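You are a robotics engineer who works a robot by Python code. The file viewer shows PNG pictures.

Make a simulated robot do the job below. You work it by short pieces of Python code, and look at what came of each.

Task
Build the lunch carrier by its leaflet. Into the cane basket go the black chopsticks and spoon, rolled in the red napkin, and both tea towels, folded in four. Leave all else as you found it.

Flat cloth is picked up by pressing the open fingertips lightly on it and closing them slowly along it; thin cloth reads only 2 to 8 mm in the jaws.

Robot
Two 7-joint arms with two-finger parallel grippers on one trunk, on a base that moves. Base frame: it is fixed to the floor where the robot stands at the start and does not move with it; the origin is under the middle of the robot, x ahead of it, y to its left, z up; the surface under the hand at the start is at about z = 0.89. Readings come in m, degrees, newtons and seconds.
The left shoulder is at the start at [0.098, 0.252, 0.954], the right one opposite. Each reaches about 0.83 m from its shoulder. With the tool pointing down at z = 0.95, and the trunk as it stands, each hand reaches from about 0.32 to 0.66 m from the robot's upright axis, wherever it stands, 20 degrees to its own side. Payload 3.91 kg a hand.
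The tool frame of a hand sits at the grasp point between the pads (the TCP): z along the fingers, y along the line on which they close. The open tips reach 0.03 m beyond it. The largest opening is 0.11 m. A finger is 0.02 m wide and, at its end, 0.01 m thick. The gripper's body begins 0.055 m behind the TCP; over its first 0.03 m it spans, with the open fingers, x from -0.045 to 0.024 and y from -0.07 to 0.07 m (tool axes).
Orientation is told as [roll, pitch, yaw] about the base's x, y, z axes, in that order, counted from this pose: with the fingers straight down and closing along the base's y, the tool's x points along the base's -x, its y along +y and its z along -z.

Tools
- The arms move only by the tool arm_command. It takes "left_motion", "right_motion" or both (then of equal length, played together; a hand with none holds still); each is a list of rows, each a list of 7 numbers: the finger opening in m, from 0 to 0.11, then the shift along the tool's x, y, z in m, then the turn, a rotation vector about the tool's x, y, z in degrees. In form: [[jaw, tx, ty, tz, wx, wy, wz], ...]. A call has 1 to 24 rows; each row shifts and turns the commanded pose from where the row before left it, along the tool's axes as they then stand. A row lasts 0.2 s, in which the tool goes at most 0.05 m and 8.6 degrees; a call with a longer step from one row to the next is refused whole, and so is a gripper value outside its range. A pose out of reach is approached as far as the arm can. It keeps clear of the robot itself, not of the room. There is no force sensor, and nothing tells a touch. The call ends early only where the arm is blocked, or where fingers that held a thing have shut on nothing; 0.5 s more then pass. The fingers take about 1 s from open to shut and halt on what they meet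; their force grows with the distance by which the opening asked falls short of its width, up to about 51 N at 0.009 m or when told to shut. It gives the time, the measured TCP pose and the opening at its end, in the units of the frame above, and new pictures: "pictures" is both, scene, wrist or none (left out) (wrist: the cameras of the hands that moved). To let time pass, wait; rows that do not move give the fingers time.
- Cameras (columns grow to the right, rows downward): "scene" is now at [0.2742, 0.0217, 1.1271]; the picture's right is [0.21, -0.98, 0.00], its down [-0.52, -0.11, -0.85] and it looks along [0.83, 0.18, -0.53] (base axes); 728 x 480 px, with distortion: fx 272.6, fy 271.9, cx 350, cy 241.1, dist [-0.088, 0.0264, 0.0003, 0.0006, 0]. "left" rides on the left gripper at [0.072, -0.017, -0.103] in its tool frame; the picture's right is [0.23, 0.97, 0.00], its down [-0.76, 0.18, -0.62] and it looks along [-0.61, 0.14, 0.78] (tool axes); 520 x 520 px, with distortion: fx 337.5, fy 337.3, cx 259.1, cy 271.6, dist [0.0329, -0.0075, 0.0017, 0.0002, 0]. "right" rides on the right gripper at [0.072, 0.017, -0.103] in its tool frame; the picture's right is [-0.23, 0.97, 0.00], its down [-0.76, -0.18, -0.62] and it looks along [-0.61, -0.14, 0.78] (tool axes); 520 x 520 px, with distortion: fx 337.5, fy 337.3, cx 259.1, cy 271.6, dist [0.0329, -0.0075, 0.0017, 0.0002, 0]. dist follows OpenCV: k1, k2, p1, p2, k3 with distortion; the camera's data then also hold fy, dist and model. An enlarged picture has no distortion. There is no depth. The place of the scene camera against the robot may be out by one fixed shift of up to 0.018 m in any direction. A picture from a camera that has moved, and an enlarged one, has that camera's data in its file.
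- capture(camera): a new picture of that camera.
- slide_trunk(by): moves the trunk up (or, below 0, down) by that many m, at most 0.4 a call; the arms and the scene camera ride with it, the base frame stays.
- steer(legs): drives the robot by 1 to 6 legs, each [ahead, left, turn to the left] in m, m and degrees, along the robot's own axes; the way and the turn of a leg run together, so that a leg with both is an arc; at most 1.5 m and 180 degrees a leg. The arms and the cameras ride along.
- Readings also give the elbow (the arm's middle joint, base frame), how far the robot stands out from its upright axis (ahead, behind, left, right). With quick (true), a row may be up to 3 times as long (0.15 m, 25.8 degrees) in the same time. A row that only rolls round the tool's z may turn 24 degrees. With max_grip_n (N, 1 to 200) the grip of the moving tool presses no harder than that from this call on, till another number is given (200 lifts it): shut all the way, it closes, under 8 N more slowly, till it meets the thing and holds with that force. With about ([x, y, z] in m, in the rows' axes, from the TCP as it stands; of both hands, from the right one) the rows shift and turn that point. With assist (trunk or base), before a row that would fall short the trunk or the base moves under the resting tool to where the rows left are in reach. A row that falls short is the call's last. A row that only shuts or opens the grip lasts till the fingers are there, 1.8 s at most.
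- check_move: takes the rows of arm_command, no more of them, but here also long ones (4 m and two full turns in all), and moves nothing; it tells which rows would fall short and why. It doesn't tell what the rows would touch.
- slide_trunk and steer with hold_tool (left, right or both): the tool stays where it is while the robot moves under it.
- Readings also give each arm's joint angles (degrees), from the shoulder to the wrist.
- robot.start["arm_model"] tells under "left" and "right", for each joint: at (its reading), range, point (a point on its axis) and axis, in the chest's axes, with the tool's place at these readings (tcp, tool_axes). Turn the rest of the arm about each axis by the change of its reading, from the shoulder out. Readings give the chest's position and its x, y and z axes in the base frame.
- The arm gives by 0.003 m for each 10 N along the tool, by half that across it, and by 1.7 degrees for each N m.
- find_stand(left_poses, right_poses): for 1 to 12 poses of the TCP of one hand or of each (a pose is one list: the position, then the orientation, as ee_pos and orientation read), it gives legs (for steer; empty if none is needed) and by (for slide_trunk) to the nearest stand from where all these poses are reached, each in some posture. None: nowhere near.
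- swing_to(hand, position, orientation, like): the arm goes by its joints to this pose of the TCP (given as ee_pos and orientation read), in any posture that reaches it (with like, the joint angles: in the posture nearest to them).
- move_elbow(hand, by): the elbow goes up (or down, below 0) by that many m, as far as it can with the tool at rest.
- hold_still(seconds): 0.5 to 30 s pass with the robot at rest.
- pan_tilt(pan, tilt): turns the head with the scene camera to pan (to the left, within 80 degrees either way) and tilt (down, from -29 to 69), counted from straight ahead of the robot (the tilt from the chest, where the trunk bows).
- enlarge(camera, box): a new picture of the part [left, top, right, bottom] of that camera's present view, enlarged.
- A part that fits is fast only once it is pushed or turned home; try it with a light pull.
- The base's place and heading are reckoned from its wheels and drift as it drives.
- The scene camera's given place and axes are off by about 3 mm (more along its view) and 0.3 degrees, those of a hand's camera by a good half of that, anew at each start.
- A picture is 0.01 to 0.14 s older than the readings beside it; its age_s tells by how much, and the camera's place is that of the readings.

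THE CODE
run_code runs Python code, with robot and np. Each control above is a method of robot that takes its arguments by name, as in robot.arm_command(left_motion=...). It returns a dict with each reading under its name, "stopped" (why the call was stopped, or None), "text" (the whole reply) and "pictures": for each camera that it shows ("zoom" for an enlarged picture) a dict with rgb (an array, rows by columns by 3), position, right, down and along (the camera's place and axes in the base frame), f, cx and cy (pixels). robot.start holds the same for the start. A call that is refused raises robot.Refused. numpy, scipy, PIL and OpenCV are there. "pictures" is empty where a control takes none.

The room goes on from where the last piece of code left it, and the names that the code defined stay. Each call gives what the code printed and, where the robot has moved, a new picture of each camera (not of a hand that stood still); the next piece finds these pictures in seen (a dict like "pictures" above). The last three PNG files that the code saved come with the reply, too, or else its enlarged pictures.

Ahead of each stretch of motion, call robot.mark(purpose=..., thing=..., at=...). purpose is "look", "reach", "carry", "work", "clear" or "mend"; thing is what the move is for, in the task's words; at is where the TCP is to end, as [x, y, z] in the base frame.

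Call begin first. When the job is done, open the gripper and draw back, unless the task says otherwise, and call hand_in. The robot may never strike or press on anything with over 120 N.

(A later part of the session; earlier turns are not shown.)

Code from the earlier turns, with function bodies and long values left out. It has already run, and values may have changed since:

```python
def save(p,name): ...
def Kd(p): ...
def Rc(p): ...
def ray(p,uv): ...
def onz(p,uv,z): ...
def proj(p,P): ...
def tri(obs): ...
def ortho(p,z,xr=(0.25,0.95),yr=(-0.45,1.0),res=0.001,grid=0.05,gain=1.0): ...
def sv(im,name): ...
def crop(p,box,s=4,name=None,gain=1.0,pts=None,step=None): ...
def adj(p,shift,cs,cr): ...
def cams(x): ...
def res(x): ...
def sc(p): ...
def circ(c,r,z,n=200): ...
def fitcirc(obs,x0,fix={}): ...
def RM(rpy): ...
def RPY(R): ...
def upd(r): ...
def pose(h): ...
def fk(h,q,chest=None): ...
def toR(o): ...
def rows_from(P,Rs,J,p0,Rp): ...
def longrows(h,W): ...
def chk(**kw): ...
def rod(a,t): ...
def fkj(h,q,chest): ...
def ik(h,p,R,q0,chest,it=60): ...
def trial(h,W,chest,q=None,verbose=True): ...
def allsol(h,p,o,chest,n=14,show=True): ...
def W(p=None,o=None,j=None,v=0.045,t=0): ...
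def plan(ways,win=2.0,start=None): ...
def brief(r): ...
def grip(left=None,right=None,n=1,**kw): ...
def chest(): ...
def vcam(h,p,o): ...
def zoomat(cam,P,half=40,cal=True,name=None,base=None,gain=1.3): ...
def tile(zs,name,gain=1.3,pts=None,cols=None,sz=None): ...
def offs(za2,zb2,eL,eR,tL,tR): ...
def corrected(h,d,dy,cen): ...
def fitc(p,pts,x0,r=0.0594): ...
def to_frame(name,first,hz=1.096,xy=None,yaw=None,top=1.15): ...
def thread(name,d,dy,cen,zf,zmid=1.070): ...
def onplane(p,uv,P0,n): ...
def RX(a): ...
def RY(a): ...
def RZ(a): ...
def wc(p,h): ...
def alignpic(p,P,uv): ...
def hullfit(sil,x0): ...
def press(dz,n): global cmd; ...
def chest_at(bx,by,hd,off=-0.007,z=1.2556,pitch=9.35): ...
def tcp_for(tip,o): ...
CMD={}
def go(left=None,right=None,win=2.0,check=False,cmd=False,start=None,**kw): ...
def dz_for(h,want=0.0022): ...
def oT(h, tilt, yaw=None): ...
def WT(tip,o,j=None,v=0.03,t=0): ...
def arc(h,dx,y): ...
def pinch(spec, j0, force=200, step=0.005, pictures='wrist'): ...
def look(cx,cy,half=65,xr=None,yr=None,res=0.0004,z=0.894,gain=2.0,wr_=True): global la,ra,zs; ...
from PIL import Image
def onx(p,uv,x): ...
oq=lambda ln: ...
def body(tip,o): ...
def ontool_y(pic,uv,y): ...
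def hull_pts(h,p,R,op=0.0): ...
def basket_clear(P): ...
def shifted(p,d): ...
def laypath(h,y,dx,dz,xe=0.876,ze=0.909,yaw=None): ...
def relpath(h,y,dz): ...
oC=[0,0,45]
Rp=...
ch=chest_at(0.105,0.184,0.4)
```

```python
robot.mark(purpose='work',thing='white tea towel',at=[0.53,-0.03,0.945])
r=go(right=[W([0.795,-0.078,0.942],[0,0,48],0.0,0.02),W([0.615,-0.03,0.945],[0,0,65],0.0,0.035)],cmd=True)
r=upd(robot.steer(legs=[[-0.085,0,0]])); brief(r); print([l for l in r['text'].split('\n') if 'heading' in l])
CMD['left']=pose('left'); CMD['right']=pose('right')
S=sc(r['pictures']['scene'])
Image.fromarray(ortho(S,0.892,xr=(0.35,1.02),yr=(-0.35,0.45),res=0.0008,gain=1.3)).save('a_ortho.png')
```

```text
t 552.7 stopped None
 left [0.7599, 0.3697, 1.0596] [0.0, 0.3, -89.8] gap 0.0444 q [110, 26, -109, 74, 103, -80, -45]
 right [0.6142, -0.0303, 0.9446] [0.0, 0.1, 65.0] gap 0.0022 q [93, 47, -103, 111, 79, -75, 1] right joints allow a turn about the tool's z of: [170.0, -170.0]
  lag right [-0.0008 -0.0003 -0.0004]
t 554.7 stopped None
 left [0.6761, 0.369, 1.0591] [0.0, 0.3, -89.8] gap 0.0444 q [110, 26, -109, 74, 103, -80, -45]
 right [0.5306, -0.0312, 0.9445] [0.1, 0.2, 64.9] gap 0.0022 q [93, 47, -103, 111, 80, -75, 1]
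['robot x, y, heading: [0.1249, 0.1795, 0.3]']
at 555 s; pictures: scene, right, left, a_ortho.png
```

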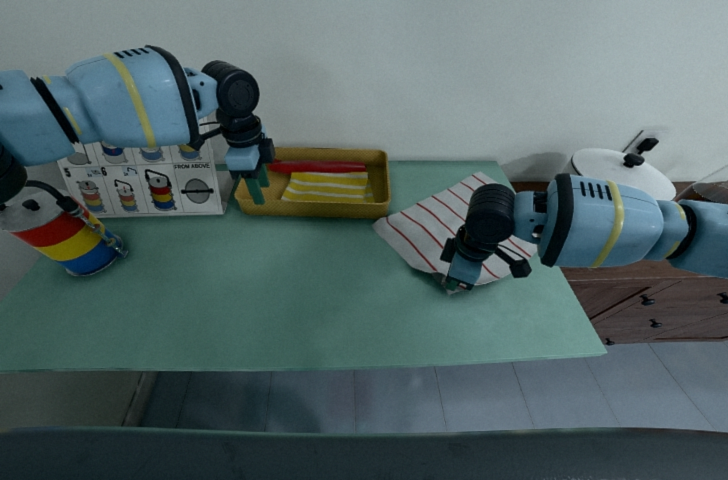

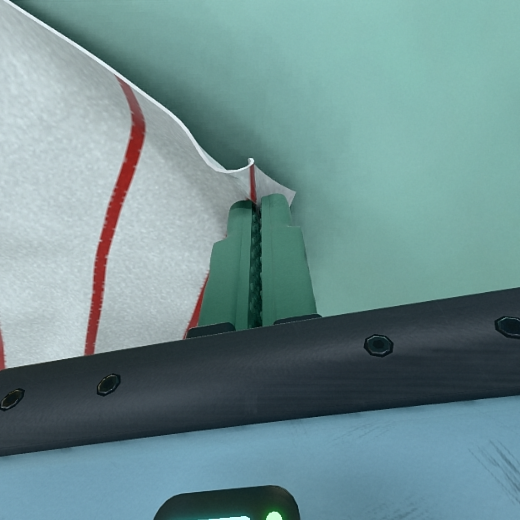

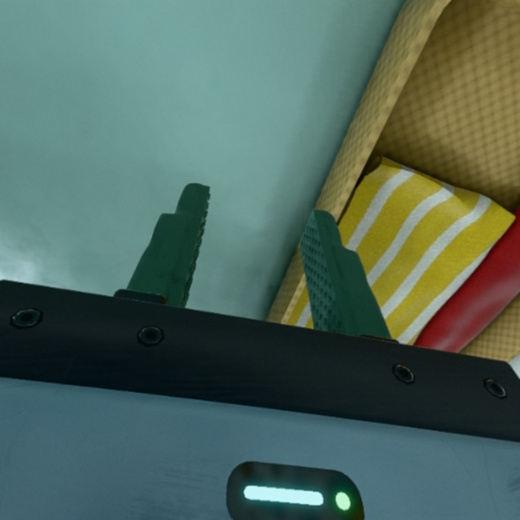

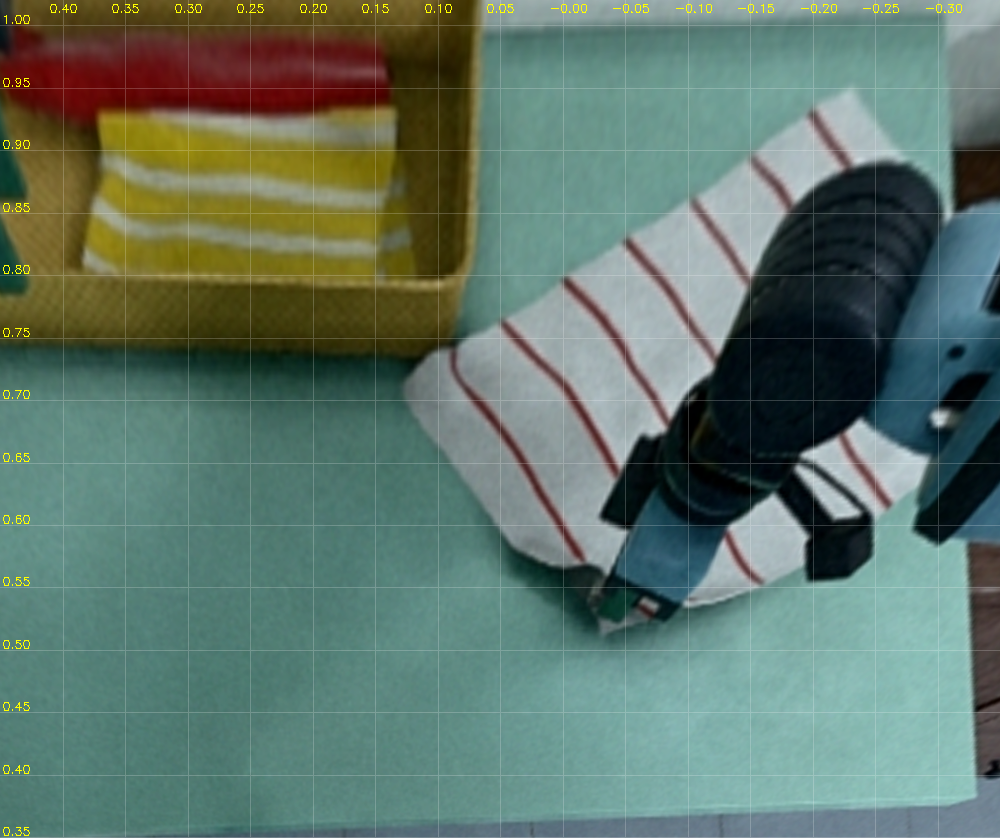

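```python
def sim(path,L=0.32):
    P=np.array([0.526,-0.036]); a=np.radians(154.8); T=P-L*np.array([np.cos(a),np.sin(a)])
    for Q in path:
        Q=np.array(Q); n=int(np.linalg.norm(Q-P)/0.002)+1
        for Pk in np.linspace(P,Q,n+1)[1:]:
            d=Pk-T; T=Pk-L*d/np.linalg.norm(d)
        P=Q; d=(P-T)/L; phi=np.degrees(np.arctan2(d[1],d[0]))-123.5
        ex=np.array([np.cos(np.radians(phi)),np.sin(np.radians(phi))]); ey=np.array([-ex[1],ex[0]])
        C=P+0.05*d
        print(P,'phi %.0f'%phi,'NL',C.round(3),'FL',(C+0.295*ex).round(3),'FR',(C+0.295*ex-0.445*ey).round(3),'NR',(C-0.445*ey).round(3))
sim([(0.47,0.0),(0.445,0.06),(0.435,0.16),(0.435,0.24),(0.435,0.28)])
print()
sim([(0.47,0.01),(0.44,0.08),(0.43,0.16),(0.43,0.24),(0.43,0.28)])
Rp=[W([0.475,0.012,0.945],[0,0,68],0.0,0.03),W([0.447,0.08,0.945],[0,0,62],0.0,0.03),W([0.438,0.17,0.943],[0,0,52],0.0,0.03),W([0.438,0.265,0.935],[0,0,40],0.0,0.025)]
go(right=Rp,check=True,cmd=True)
```

```text
[0.47 0.  ] phi 30 NL [0.425 0.022] FL [0.681 0.169] FR [ 0.903 -0.216] NR [ 0.647 -0.363]
[0.445 0.06 ] phi 23 NL [0.403 0.088] FL [0.675 0.202] FR [ 0.848 -0.208] NR [ 0.576 -0.322]
[0.435 0.16 ] phi 10 NL [0.4   0.196] FL [0.69  0.249] FR [ 0.771 -0.188] NR [ 0.481 -0.242]
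[0.435 0.24 ] phi 1 NL [0.406 0.281] FL [0.701 0.288] FR [ 0.712 -0.157] NR [ 0.417 -0.164]
[0.435 0.28 ] phi -3 NL [0.409 0.323] FL [0.704 0.31 ] FR [ 0.684 -0.135] NR [ 0.39  -0.122]

[0.47 0.01] phi 28 NL [0.426 0.034] FL [0.685 0.174] FR [ 0.897 -0.217] NR [ 0.638 -0.358]
[0.44 0.08] phi 21 NL [0.399 0.109] FL [0.675 0.214] FR [ 0.833 -0.203] NR [ 0.557 -0.307]
[0.43 0.16] phi 11 NL [0.395 0.196] FL [0.684 0.252] FR [ 0.77  -0.185] NR [ 0.48  -0.241]
[0.43 0.24] phi 2 NL [0.401 0.281] FL [0.696 0.291] FR [ 0.711 -0.154] NR [ 0.416 -0.164]
[0.43 0.28] phi -2 NL [0.404 0.323] FL [0.699 0.312] FR [ 0.683 -0.132] NR [ 0.388 -0.122]
14 rows; every row is in reach
at 555 s; pictures: scene
```

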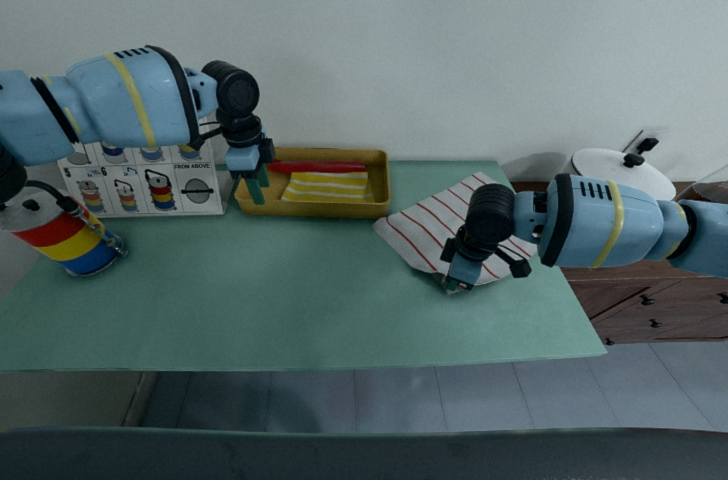

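```python
robot.mark(purpose='work',thing='white tea towel',at=[0.438,0.24,0.935])
Rp=[W([0.475,0.012,0.945],[0,0,68],0.0,0.03),W([0.447,0.08,0.945],[0,0,62],0.0,0.03),W([0.438,0.17,0.943],[0,0,52],0.0,0.03),W([0.438,0.24,0.935],[0,0,42],0.0,0.025)]
r=go(right=Rp,cmd=True,pictures='both')
S=sc(r['pictures']['scene'])
Image.fromarray(ortho(S,0.892,xr=(0.35,0.85),yr=(-0.35,0.45),res=0.0008,gain=1.3)).save('a_ortho.png')
```

```text
t 557.7 stopped None
 left [0.6752, 0.3688, 1.0597] [0.0, 0.3, -89.8] gap 0.0444 q [110, 26, -109, 74, 103, -80, -45]
 right [0.4369, 0.2398, 0.9351] [0.1, 0.1, 42.0] gap 0.0022 q [85, 5, -98, 102, 74, -84, 57] right joints allow a turn about the tool's z of: [130.0, -230.0]
  lag right [-0.0011 -0.0002  0.0001]
at 558 s; pictures: scene, right, a_ortho.png
```

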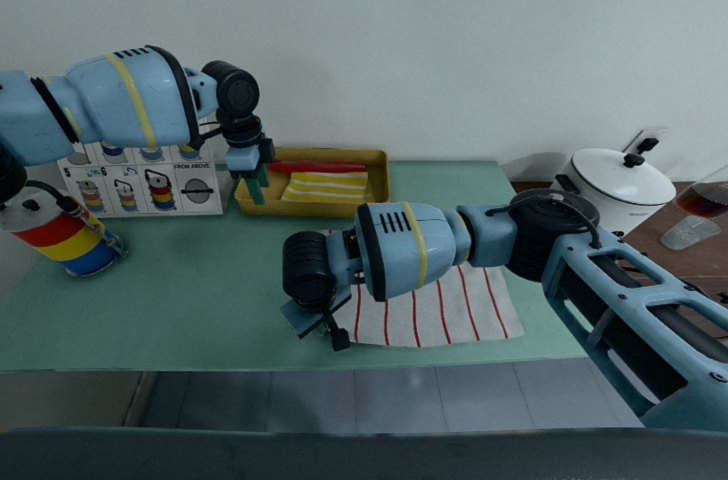

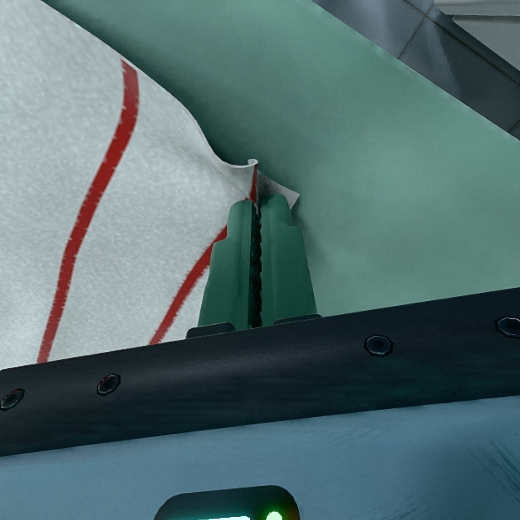

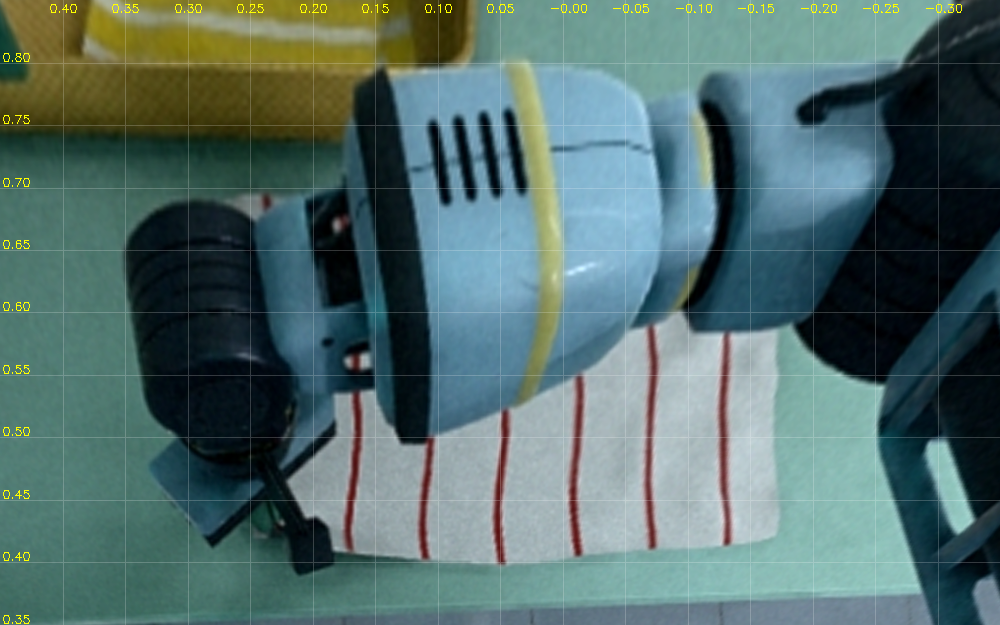

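```python
robot.mark(purpose='clear',thing='white tea towel',at=[0.44,0.23,0.985])
oq=[0,0,42]
r=go(right=[W([0.436,0.242,0.9255],oq,0.0,0.008),W([0.421,0.259,0.9255],oq,0.045,0.005),W([0.423,0.256,0.945],oq,0.045,0.015),W([0.44,0.235,0.99],[0,0,50],0.045,0.03)],cmd=True,pictures='both')
```

```text
t 560.5 stopped None
 left [0.6751, 0.3689, 1.0596] [0.0, 0.3, -89.8] gap 0.0444 q [110, 26, -109, 74, 103, -80, -45]
 right [0.4389, 0.2349, 0.9899] [0.0, -0.2, 50.2] gap 0.046 q [90, 6, -94, 106, 80, -87, 50] right joints allow a turn about the tool's z of: [130.0, -220.0]
  lag right [-0.0011 -0.0001 -0.0001]
at 560 s; pictures: scene, right
```

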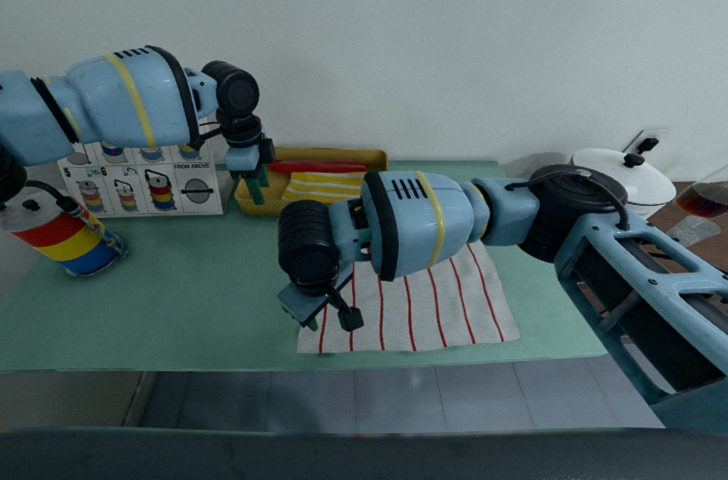

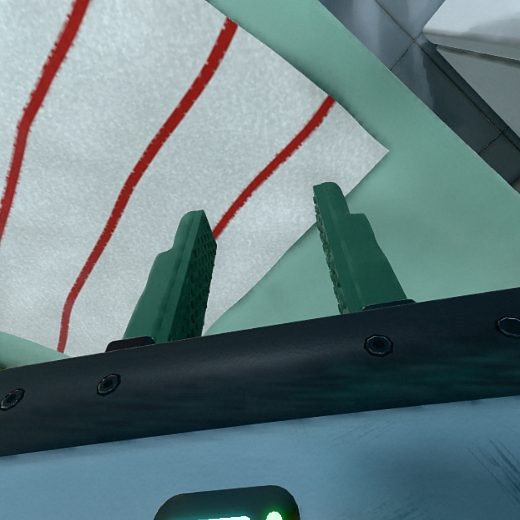

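```python
S=sc(seen['scene']); pr=wc(seen['right'],'right')
Image.fromarray(ortho(S,0.892,xr=(0.35,0.80),yr=(-0.25,0.35),res=0.0006,gain=1.3)).save('a_ortho.png')
Image.fromarray(ortho(pr,0.896,xr=(0.35,0.80),yr=(-0.05,0.40),res=0.0006,gain=1.1)).save('a_w.png')
z=robot.capture(camera='left')['pictures']['left']
Image.fromarray(ortho(wc(z,'left'),0.892,xr=(0.35,0.80),yr=(-0.05,0.40),res=0.0006,gain=1.4)).save('a_l.png')
```

```text
at 560 s; pictures: a_ortho.png, a_w.png, a_l.png
```

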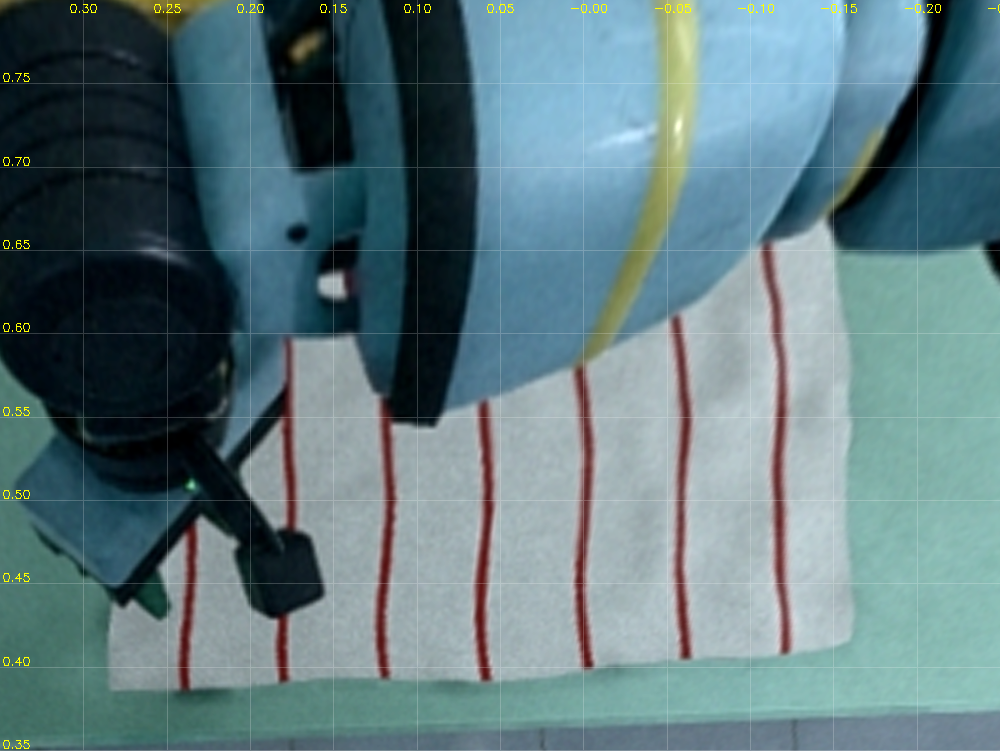

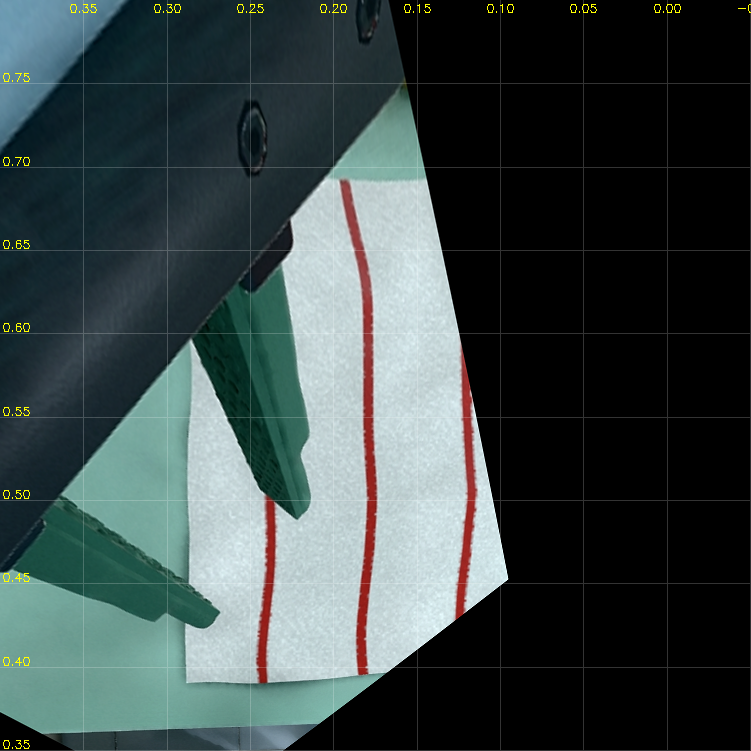

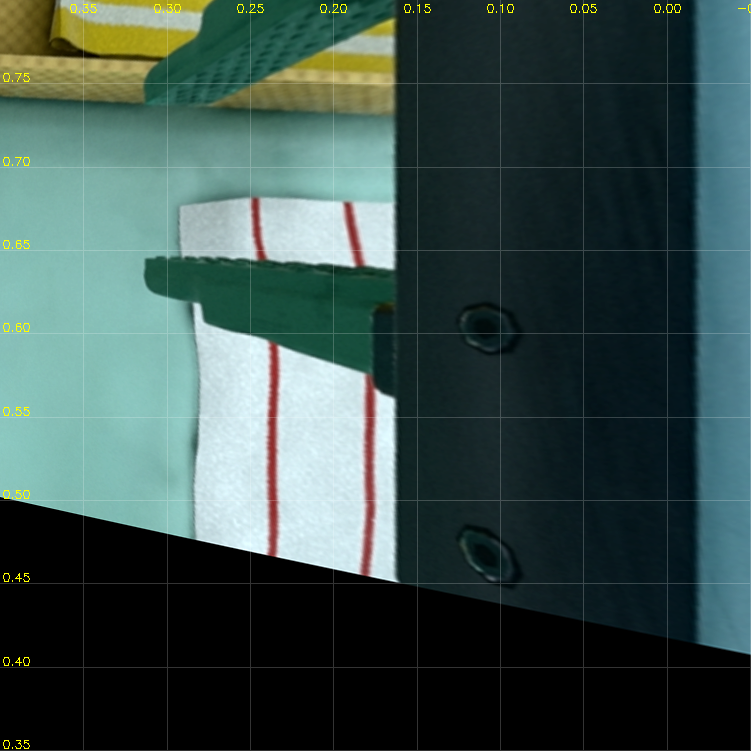

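```python
ch=chest()
print('R far'); trial('right',[([0.55,0.15,1.03],[0,0,110]),([0.668,0.076,0.925],[0,0,182]),([0.675,0.0,1.15],[0,0,180]),([0.675,0.1,1.03],[0,0,180]),([0.675,0.215,0.93],[0,0,180]),([0.675,0.235,0.93],[0,0,180])],ch)
print('L near'); trial('left',[([0.55,0.3,1.05],[0,0,-50]),([0.414,0.057,0.921],[0,0,2]),([0.425,0.0,1.15],[0,0,0]),([0.425,-0.02,1.15],[0,0,0]),([0.425,0.1,1.03],[0,0,0]),([0.425,0.215,0.93],[0,0,0])],ch)
```

```text
R far
   [0.55, 0.15, 1.03] [0, 0, 110] err 0.000 marg 34 j6 [102.  18. -99.  97.  92. -81. -31.] elbow [ 0.46 -0.14  1.27]
   [0.668, 0.076, 0.925] [0, 0, 182] err 0.000 marg 40 j6 [  90.   17. -100.   66.   87.  -75. -131.] elbow [ 0.46 -0.14  1.19]
   [0.675, 0.0, 1.15] [0, 0, 180] err 0.000 marg 24 j6 [ 115.   28. -101.   73.  104.  -91. -136.] elbow [ 0.44 -0.19  1.33]
   [0.675, 0.1, 1.03] [0, 0, 180] err 0.000 marg 33 j6 [ 102.   15. -101.   67.   96.  -82. -128.] elbow [ 0.47 -0.12  1.26]
   [0.675, 0.215, 0.93] [0, 0, 180] err 0.000 marg 15 j2 [  88.   -8.  -96.   39.   86.  -78. -132.] elbow [0.45 0.01 1.18]
   [0.675, 0.235, 0.93] [0, 0, 180] err 0.000 marg 9 j2 [  86.  -14.  -93.   31.   83.  -79. -134.] elbow [0.44 0.04 1.18]
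L near
   [0.55, 0.3, 1.05] [0, 0, -50] err 0.000 marg 37 j6 [ 110.   30. -105.  105.   97.  -78.   22.] elbow [0.43 0.58 1.3 ]
   [0.414, 0.057, 0.921] [0, 0, 2] err 0.000 marg 14 j2 [  86.   -9. -102.   91.   76.  -80.  104.] elbow [0.45 0.36 1.17]
   [0.425, 0.0, 1.15] [0, 0, 0] err 0.000 marg 5 j2 [118. -18. -92.  79. 110. -86.  95.] elbow [0.42 0.31 1.35]
   [0.425, -0.02, 1.15] [0, 0, 0] err 0.000 marg 2 j2 [119. -21. -93.  74. 110. -86.  93.] elbow [0.42 0.29 1.35]
   [0.425, 0.1, 1.03] [0, 0, 0] err 0.000 marg 21 j2 [ 106.   -2. -101.  103.   94.  -77.  103.] elbow [0.46 0.4  1.29]
   [0.425, 0.215, 0.93] [0, 0, 0] err 0.000 marg 28 j4 [  92.   17. -108.  116.   75.  -75.  101.] elbow [0.45 0.51 1.21]
at 560 s; pictures: none, as the robot has not moved
```

```python
Rp=[W([0.54,0.11,1.0],[0,0,100],0.05,0.04),W([0.655,0.078,0.99],[0,0,160],0.05,0.04),W([0.668,0.076,0.965],[0,0,182],0.05,0.03)]
Lp=[W([0.56,0.39,1.05],[0,0,-52],0.05,0.04),W([0.435,0.22,1.02],[0,0,-12],0.05,0.04),W([0.414,0.060,0.961],[0,0,2],0.05,0.04)]
go(left=Lp,right=Rp,check=True,cmd=True)
```

```text
21 rows; every row is in reach
at 560 s; pictures: scene
```

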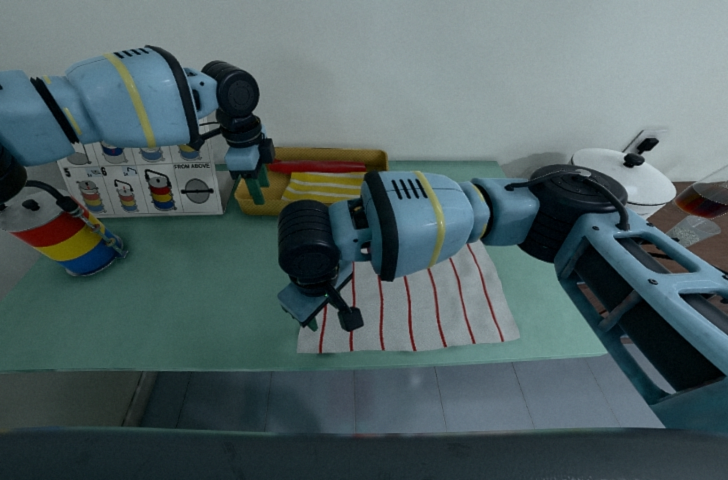

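```python
robot.mark(purpose='reach',thing='white tea towel',at=[0.668,0.076,0.925])
r=go(left=Lp,right=Rp,cmd=True,pictures='both')
pr=wc(r['pictures']['right'],'right'); pl=wc(r['pictures']['left'],'left')
a=ortho(pr,0.896,xr=(0.55,0.75),yr=(-0.10,0.25),res=0.0005,gain=1.1)
b=ortho(pl,0.892,xr=(0.33,0.53),yr=(-0.10,0.25),res=0.0005,gain=1.3)
Image.fromarray(np.vstack([a,b])).save('a_w.png')
```

```text
t 565.2 stopped None
 left [0.4125, 0.0602, 0.9617] [-0.1, 0.1, 2.1] gap 0.0504 q [104, -12, -112, 94, 93, -67, 106]
 right [0.6672, 0.0766, 0.9654] [-0.1, -0.1, -177.9] gap 0.049 q [92, 18, -96, 69, 86, -80, -130] left joints allow a turn about the tool's z of: [270.0, -60.0] right joints allow a turn about the tool's z of: [300.0, -40.0]
  lag left [-0.0015  0.0002  0.0007]
  lag right [-0.0008  0.0006  0.0004]
at 565 s; pictures: scene, right, left, a_w.png
```

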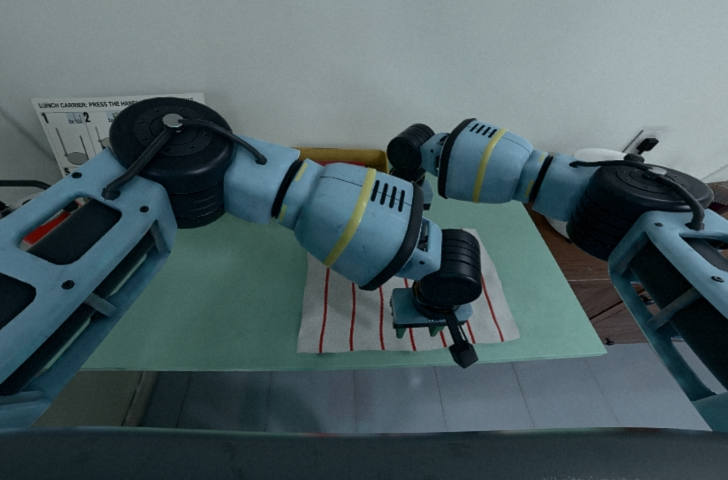

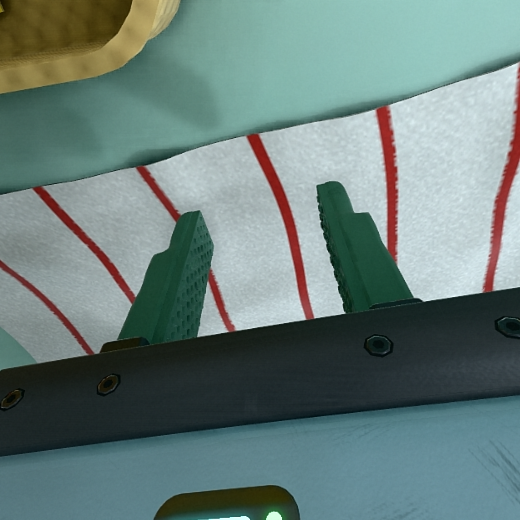

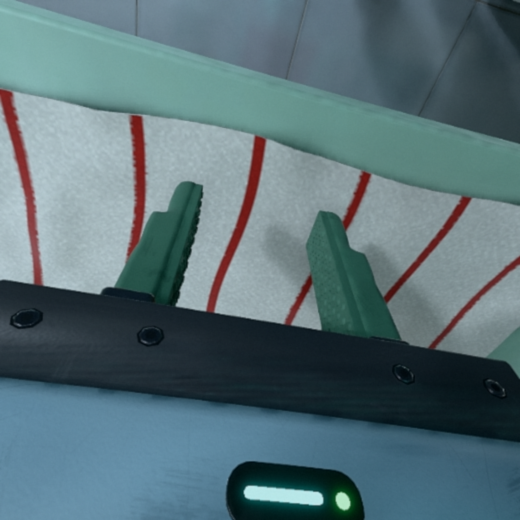

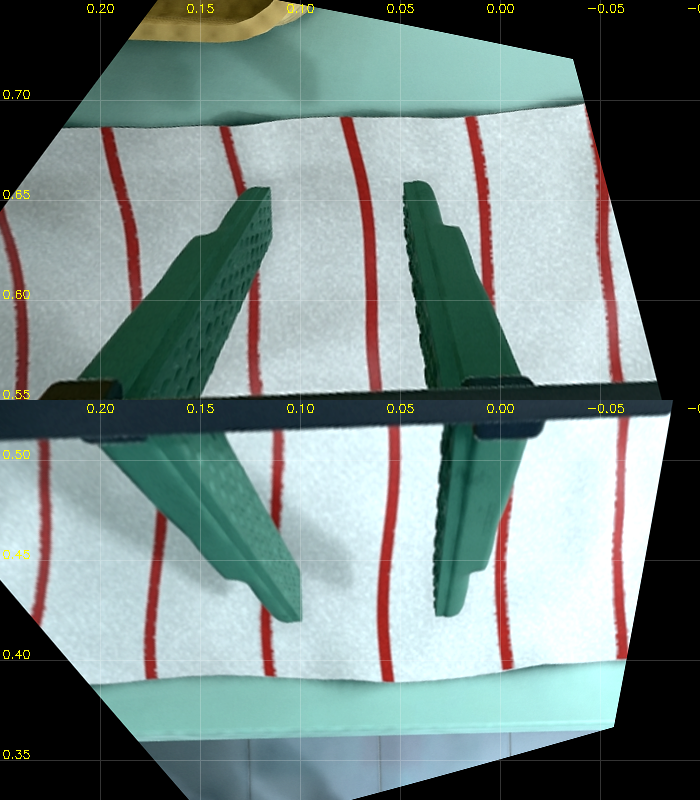

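```python
r=go(left=[W([0.414,0.060,0.935],[0,0,2],0.05,0.02),W([0.414,0.060,0.9193],[0,0,2],0.05,0.008)],
     right=[W([0.667,0.073,0.939],[0,0,184],0.05,0.02),W([0.667,0.073,0.9234],[0,0,184],0.05,0.008)],cmd=True)
dl,dr=dz_for('left',0.0024),dz_for('right',0.0024); print(dl,dr)
robot.mark(purpose='work',thing='white tea towel',at=[0.667,0.073,0.925])
if max(abs(dl),abs(dr))<0.0031:
    r=pinch({'left':([0,0,0],dl),'right':([0,0,0],dr)},0.05,step=0.007,pictures='both')
```

```text
t 566.6 stopped None
 left [0.4131, 0.0598, 0.9209] [-0.2, 0.0, 2.0] gap 0.0504 q [99, -13, -115, 92, 90, -65, 106]
 right [0.6662, 0.0728, 0.9264] [-0.1, 0.0, -176.1] gap 0.0489 q [89, 18, -98, 67, 85, -76, -133] left joints allow a turn about the tool's z of: [270.0, -60.0] right joints allow a turn about the tool's z of: [310.0, -40.0]
  lag left [-0.0009 -0.0002  0.0016]
  lag right [-0.0008 -0.0002  0.003 ]
-0.000799999999999954 0.0005999999999997808
t 574.8 stopped None
 left [0.4126, 0.0596, 0.9208] [0.0, -0.1, 1.9] gap 0.0022 q [100, -13, -115, 91, 90, -65, 106]
 right [0.6663, 0.0735, 0.9264] [-0.3, 0.4, -176.0] gap 0.0022 q [89, 18, -98, 68, 85, -76, -133] left joints allow a turn about the tool's z of: [270.0, -60.0] right joints allow a turn about the tool's z of: [310.0, -40.0]
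  lag left [-0.0014 -0.0004  0.0023]
  lag right [-0.0007  0.0005  0.0024]
at 575 s; pictures: scene, right, left
```

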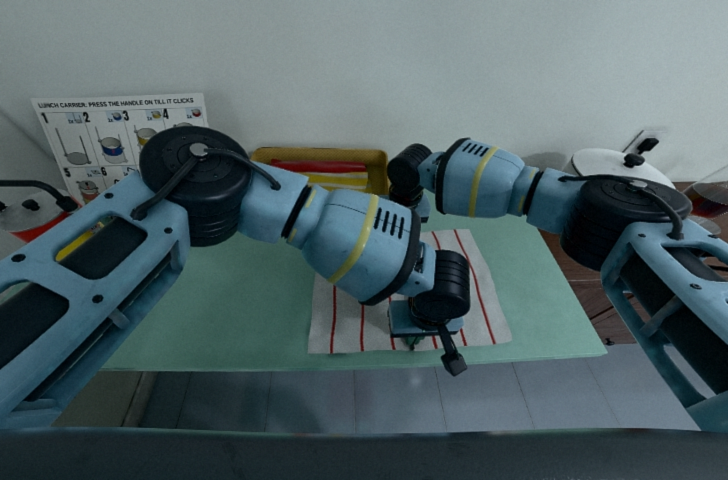

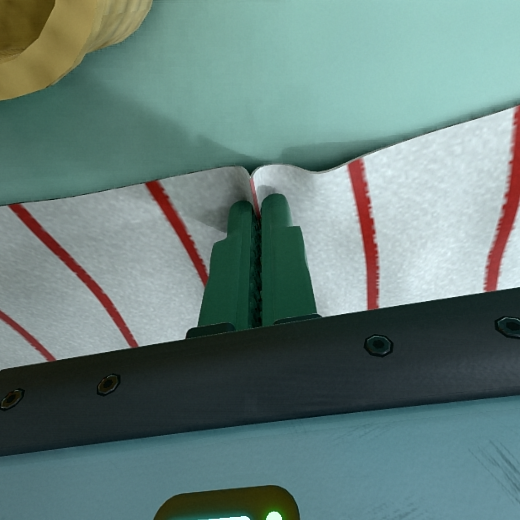

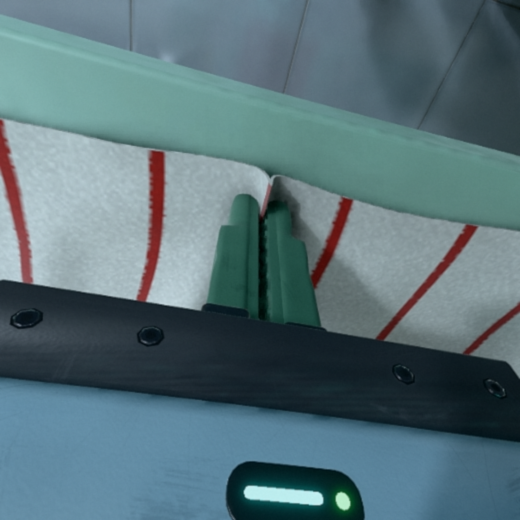

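```python
Lp=[W([0.415,0.058,0.98],[0,0,2],0.0,0.022),W([0.420,0.045,1.07],[0,0,0],0.0,0.028),W([0.427,0.018,1.142],[0,0,-3],0.0,0.025)]
Rp=[W([0.668,0.070,0.985],[0,0,183],0.0,0.022),W([0.6735,0.046,1.075],[0,0,180],0.0,0.028),W([0.680,0.008,1.147],[0,0,177],0.0,0.025)]
L2=[W([0.428,0.05,1.118],[0,0,-3],0.0,0.02),W([0.432,0.15,1.02],[0,0,-3],0.0,0.028),W([0.436,0.228,0.945],[0,0,-3],0.0,0.022),W([0.437,0.248,0.924],[0,0,-3],0.0,0.012)]
R2=[W([0.681,0.04,1.123],[0,0,177],0.0,0.02),W([0.685,0.14,1.025],[0,0,177],0.0,0.028),W([0.689,0.218,0.95],[0,0,177],0.0,0.022),W([0.690,0.238,0.929],[0,0,177],0.0,0.012)]
go(left=Lp+L2,right=Rp+R2,check=True,cmd=True)
```

```text
26 rows; right hand would fall short: row 13 (row 13: the arm is stretched; short by 0.01 m and 0.0 degrees; the last pose is in reach with the trunk moved by -0.1 m; with assist the robot looks for a place from which the rows are in reach)
at 575 s; pictures: scene
```

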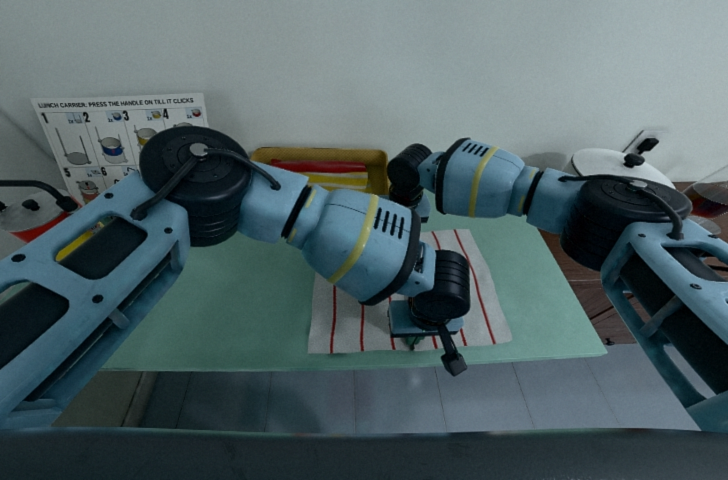

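```python
Lp=[W([0.414,0.058,0.98],[0,0,2],0.0,0.022),W([0.414,0.045,1.07],[0,0,1],0.0,0.028),W([0.414,0.018,1.142],[0,0,-1],0.0,0.025)]
Rp=[W([0.667,0.070,0.985],[0,0,183],0.0,0.022),W([0.6675,0.048,1.075],[0,0,181],0.0,0.028),W([0.6675,0.012,1.147],[0,0,179],0.0,0.025)]
L2=[W([0.414,0.05,1.118],[0,0,-1],0.0,0.02),W([0.415,0.15,1.02],[0,0,-1],0.0,0.028),W([0.416,0.224,0.945],[0,0,-1],0.0,0.022),W([0.416,0.243,0.924],[0,0,-1],0.0,0.012)]
R2=[W([0.668,0.044,1.123],[0,0,179],0.0,0.02),W([0.669,0.144,1.025],[0,0,179],0.0,0.028),W([0.670,0.218,0.95],[0,0,179],0.0,0.022),W([0.670,0.237,0.929],[0,0,179],0.0,0.012)]
_=go(left=Lp+L2+[W([0.416,0.258,0.93],[0,0,-1],0.02,0.012)],right=Rp+R2+[W([0.670,0.252,0.935],[0,0,179],0.02,0.012)],check=True,cmd=True)
```

```text
27 rows; every row is in reach
at 575 s; pictures: scene
```

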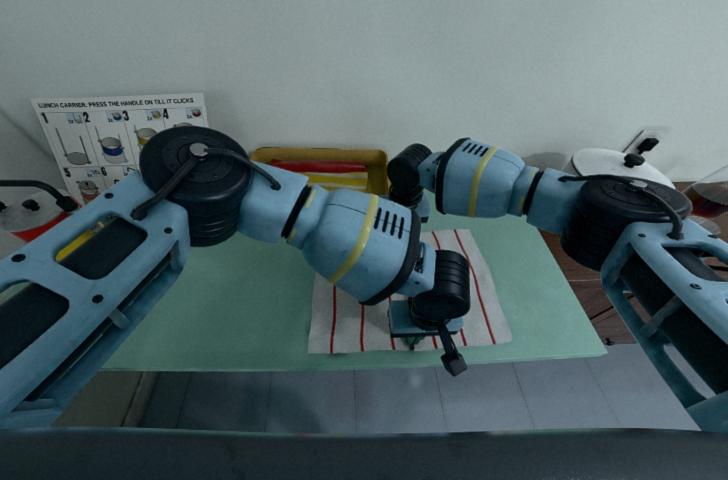

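```python
robot.mark(purpose='work',thing='white tea towel',at=[0.6675,0.012,1.147])
r=go(left=Lp,right=Rp,cmd=True,pictures='both')
```

```text
t 577.7 stopped None
 left [0.4128, 0.0175, 1.1436] [0.0, 0.1, -0.9] gap 0.0022 q [118, -14, -92, 86, 109, -84, 98]
 right [0.6661, 0.0115, 1.1474] [-0.1, 0.0, 179.2] gap 0.0022 q [108, 28, -89, 76, 96, -96, -131] left joints allow a turn about the tool's z of: [270.0, -50.0] right joints allow a turn about the tool's z of: [300.0, -40.0]
  lag left [-0.0012 -0.0005  0.0016]
  lag right [-0.0014 -0.0005  0.0004]
at 578 s; pictures: scene, right, left
```

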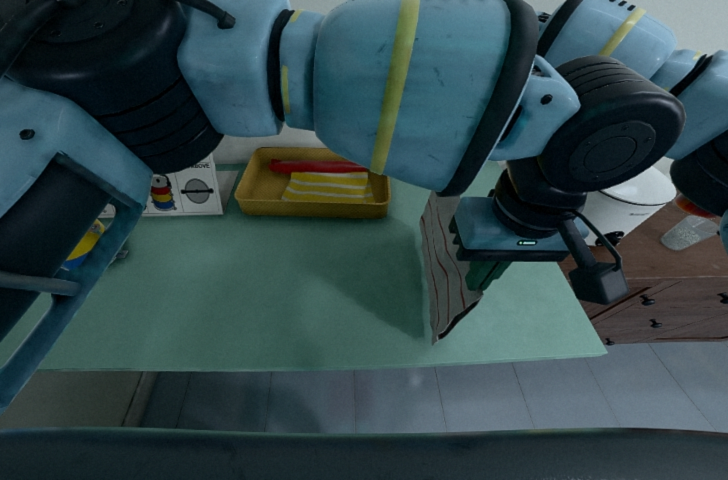

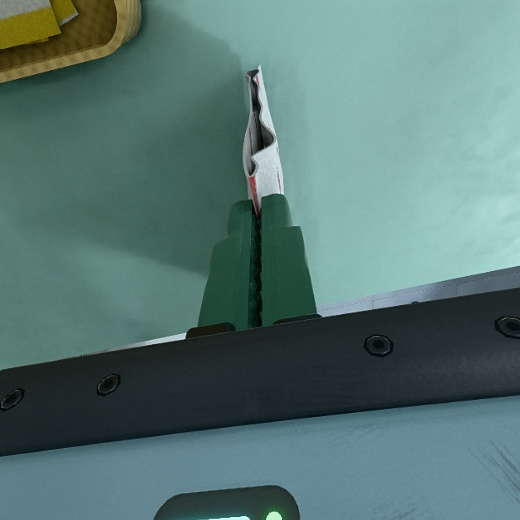

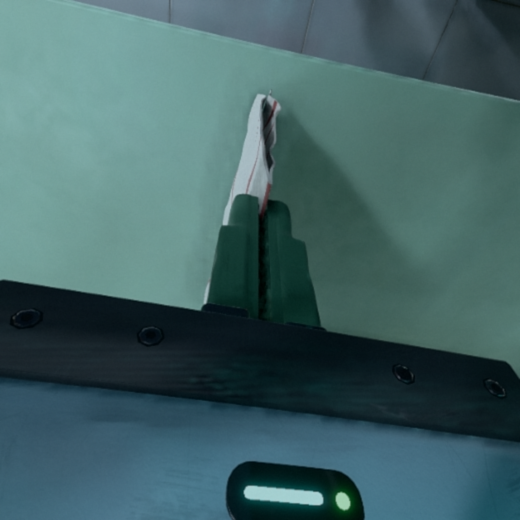

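```python
robot.mark(purpose='work',thing='white tea towel',at=[0.670,0.237,0.929])
r=go(left=L2,right=R2,cmd=True,pictures='both')
```

```text
t 582.1 stopped None
 left [0.4147, 0.2428, 0.925] [-0.3, 0.3, -1.1] gap 0.0022 q [103, 17, -121, 121, 78, -62, 104]
 right [0.6685, 0.2371, 0.9295] [0.0, 0.0, 179.2] gap 0.0022 q [87, -12, -96, 34, 86, -78, -131] left joints allow a turn about the tool's z of: [280.0, -70.0] right joints allow a turn about the tool's z of: [300.0, -40.0]
  lag left [-0.0013 -0.0002  0.001 ]
  lag right [-0.0015  0.0001  0.0005]
at 582 s; pictures: scene, right, left
```

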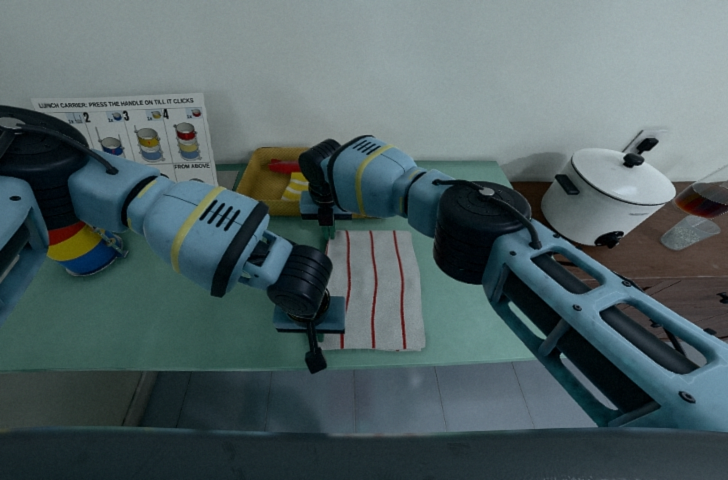

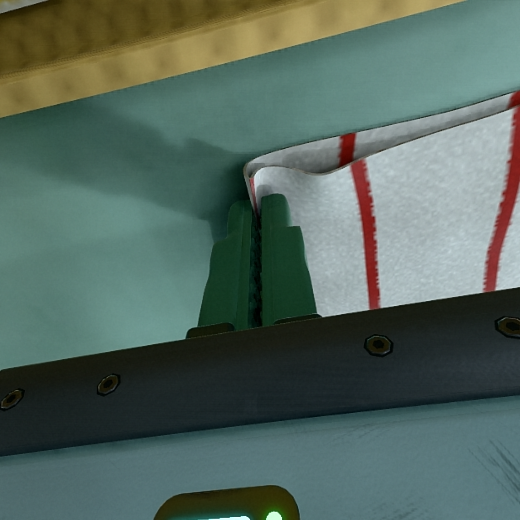

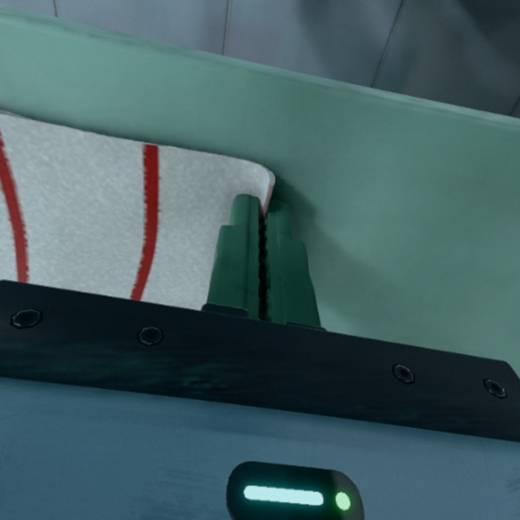

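```python
robot.mark(purpose='clear',thing='white tea towel',at=[0.54,0.0,1.02])
Lp=[W([0.416,0.245,0.926],[0,0,-1],0.022,0.004,t=3),W([0.416,0.260,0.934],[0,0,-1],0.022,0.010),W([0.42,0.27,0.99],[0,0,-8],0.03,0.025),W([0.54,0.30,1.02],[0,0,-90],0.055,0.04)]
Rp=[W([0.670,0.238,0.931],[0,0,179],0.022,0.004,t=3),W([0.670,0.252,0.939],[0,0,179],0.022,0.010),W([0.66,0.24,0.995],[0,0,172],0.03,0.025),W([0.545,0.0,1.02],[0,0,90],0.055,0.04)]
go(left=Lp,right=Rp,check=True,cmd=True)
r=go(left=Lp,right=Rp,cmd=True,pictures='both')
S=sc(r['pictures']['scene'])
Image.fromarray(ortho(S,0.893,xr=(0.35,0.80),yr=(-0.1,0.40),res=0.0005,gain=1.3)).save('a_ortho.png')
```

```text
20 rows; every row is in reach
t 587.0 stopped None
 left [0.5388, 0.2999, 1.0207] [-0.2, 0.1, -89.9] gap 0.0546 q [113, 28, -114, 106, 97, -70, -16]
 right [0.5439, -0.0002, 1.0203] [-0.3, -0.2, 89.8] gap 0.0546 q [98, 43, -96, 110, 87, -84, -22] left joints allow a turn about the tool's z of: [150.0, -190.0] right joints allow a turn about the tool's z of: [190.0, -150.0]
  lag left [-0.0012 -0.0001  0.0007]
  lag right [-0.0011 -0.0002  0.0003]
at 587 s; pictures: scene, right, left, a_ortho.png
```

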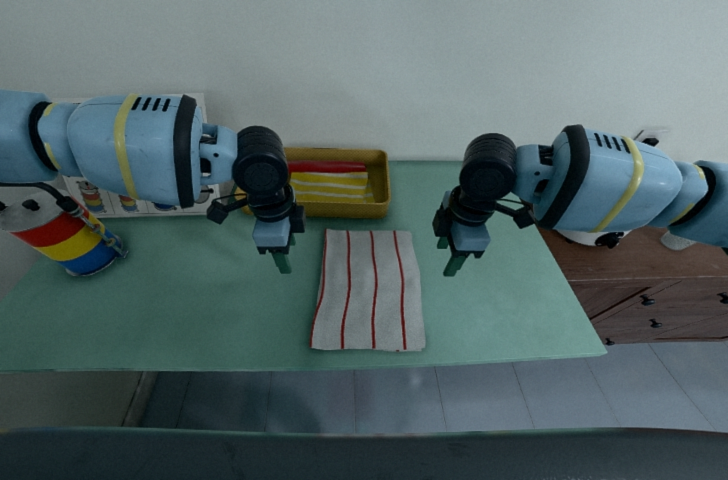

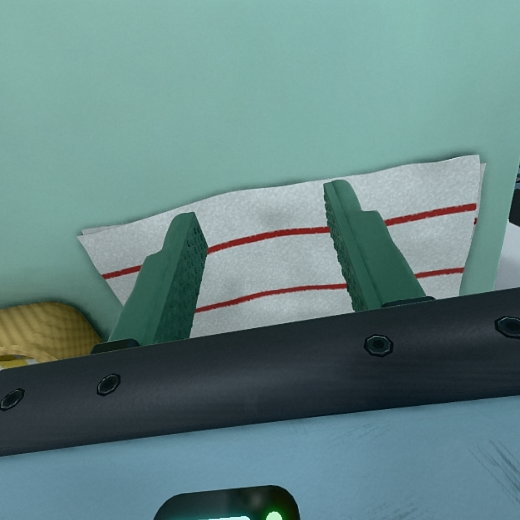

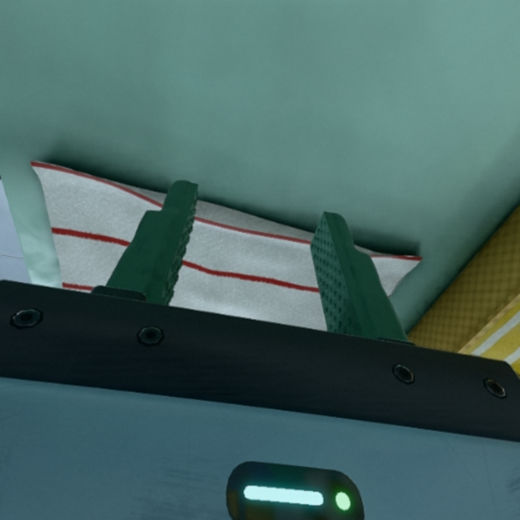

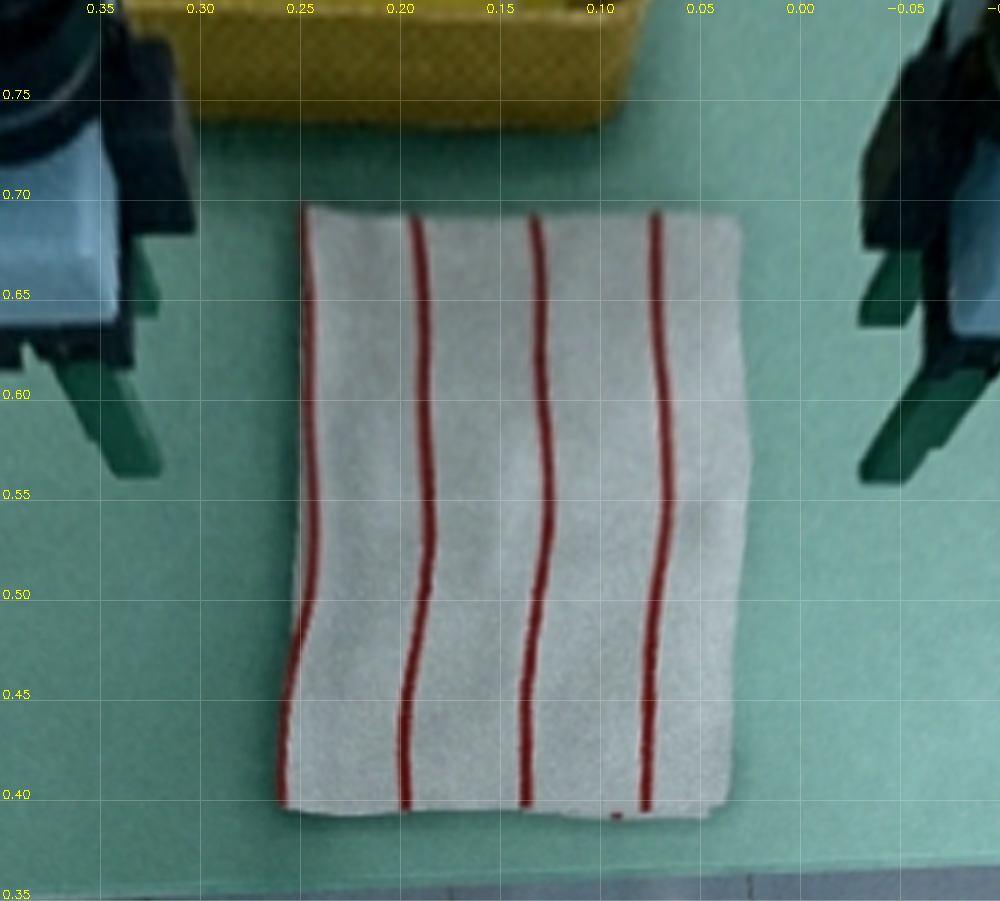

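```python
pr=wc(seen['right'],'right'); pl=wc(seen['left'],'left')
for nm,p,z,uvs in (('R',pr,0.897,[(81,238),(479,155),(486,163),(77,236)]),('L',pl,0.897,[(31,162),(422,259)])):
    print(nm,[onz(p,uv,z).round(4).tolist() for uv in uvs])
a=ortho(pr,0.897,xr=(0.36,0.73),yr=(-0.02,0.16),res=0.0005,gain=1.2)
b=ortho(pl,0.894,xr=(0.36,0.73),yr=(0.12,0.30),res=0.0005,gain=1.4)
Image.fromarray(np.hstack([b,a])).save('a_w.png')
# where the fingertips project if cast to the tips' own height: calibration of the wrist view against the TCP
for h,p,uvs in (('right',pr,[(196,212),(324,182)]),('left',pl,[(198,183),(323,212)])):
    zt=pose(h)[0][2]-0.03
    Q=[onz(p,uv,zt) for uv in uvs]; print(h,[q.round(4).tolist() for q in Q],'mid',((Q[0]+Q[1])/2).round(4),pose(h)[0])
```

```text
R [[0.7017, 0.0373, 0.897], [0.4064, 0.0393, 0.897], [0.401, 0.0462, 0.897], [0.7037, 0.0349, 0.897]]
L [[0.3907, 0.2533, 0.897], [0.6911, 0.2408, 0.897]]
right [[0.5738, -0.0093, 0.9903], [0.5169, -0.0103, 0.9903]] mid [ 0.5453 -0.0098  0.9903] [ 0.5439 -0.0002  1.0203]
left [[0.5104, 0.3093, 0.9907], [0.5659, 0.3085, 0.9907]] mid [0.5382 0.3089 0.9907] [0.5388 0.2999 1.0207]
at 587 s; pictures: a_w.png
```

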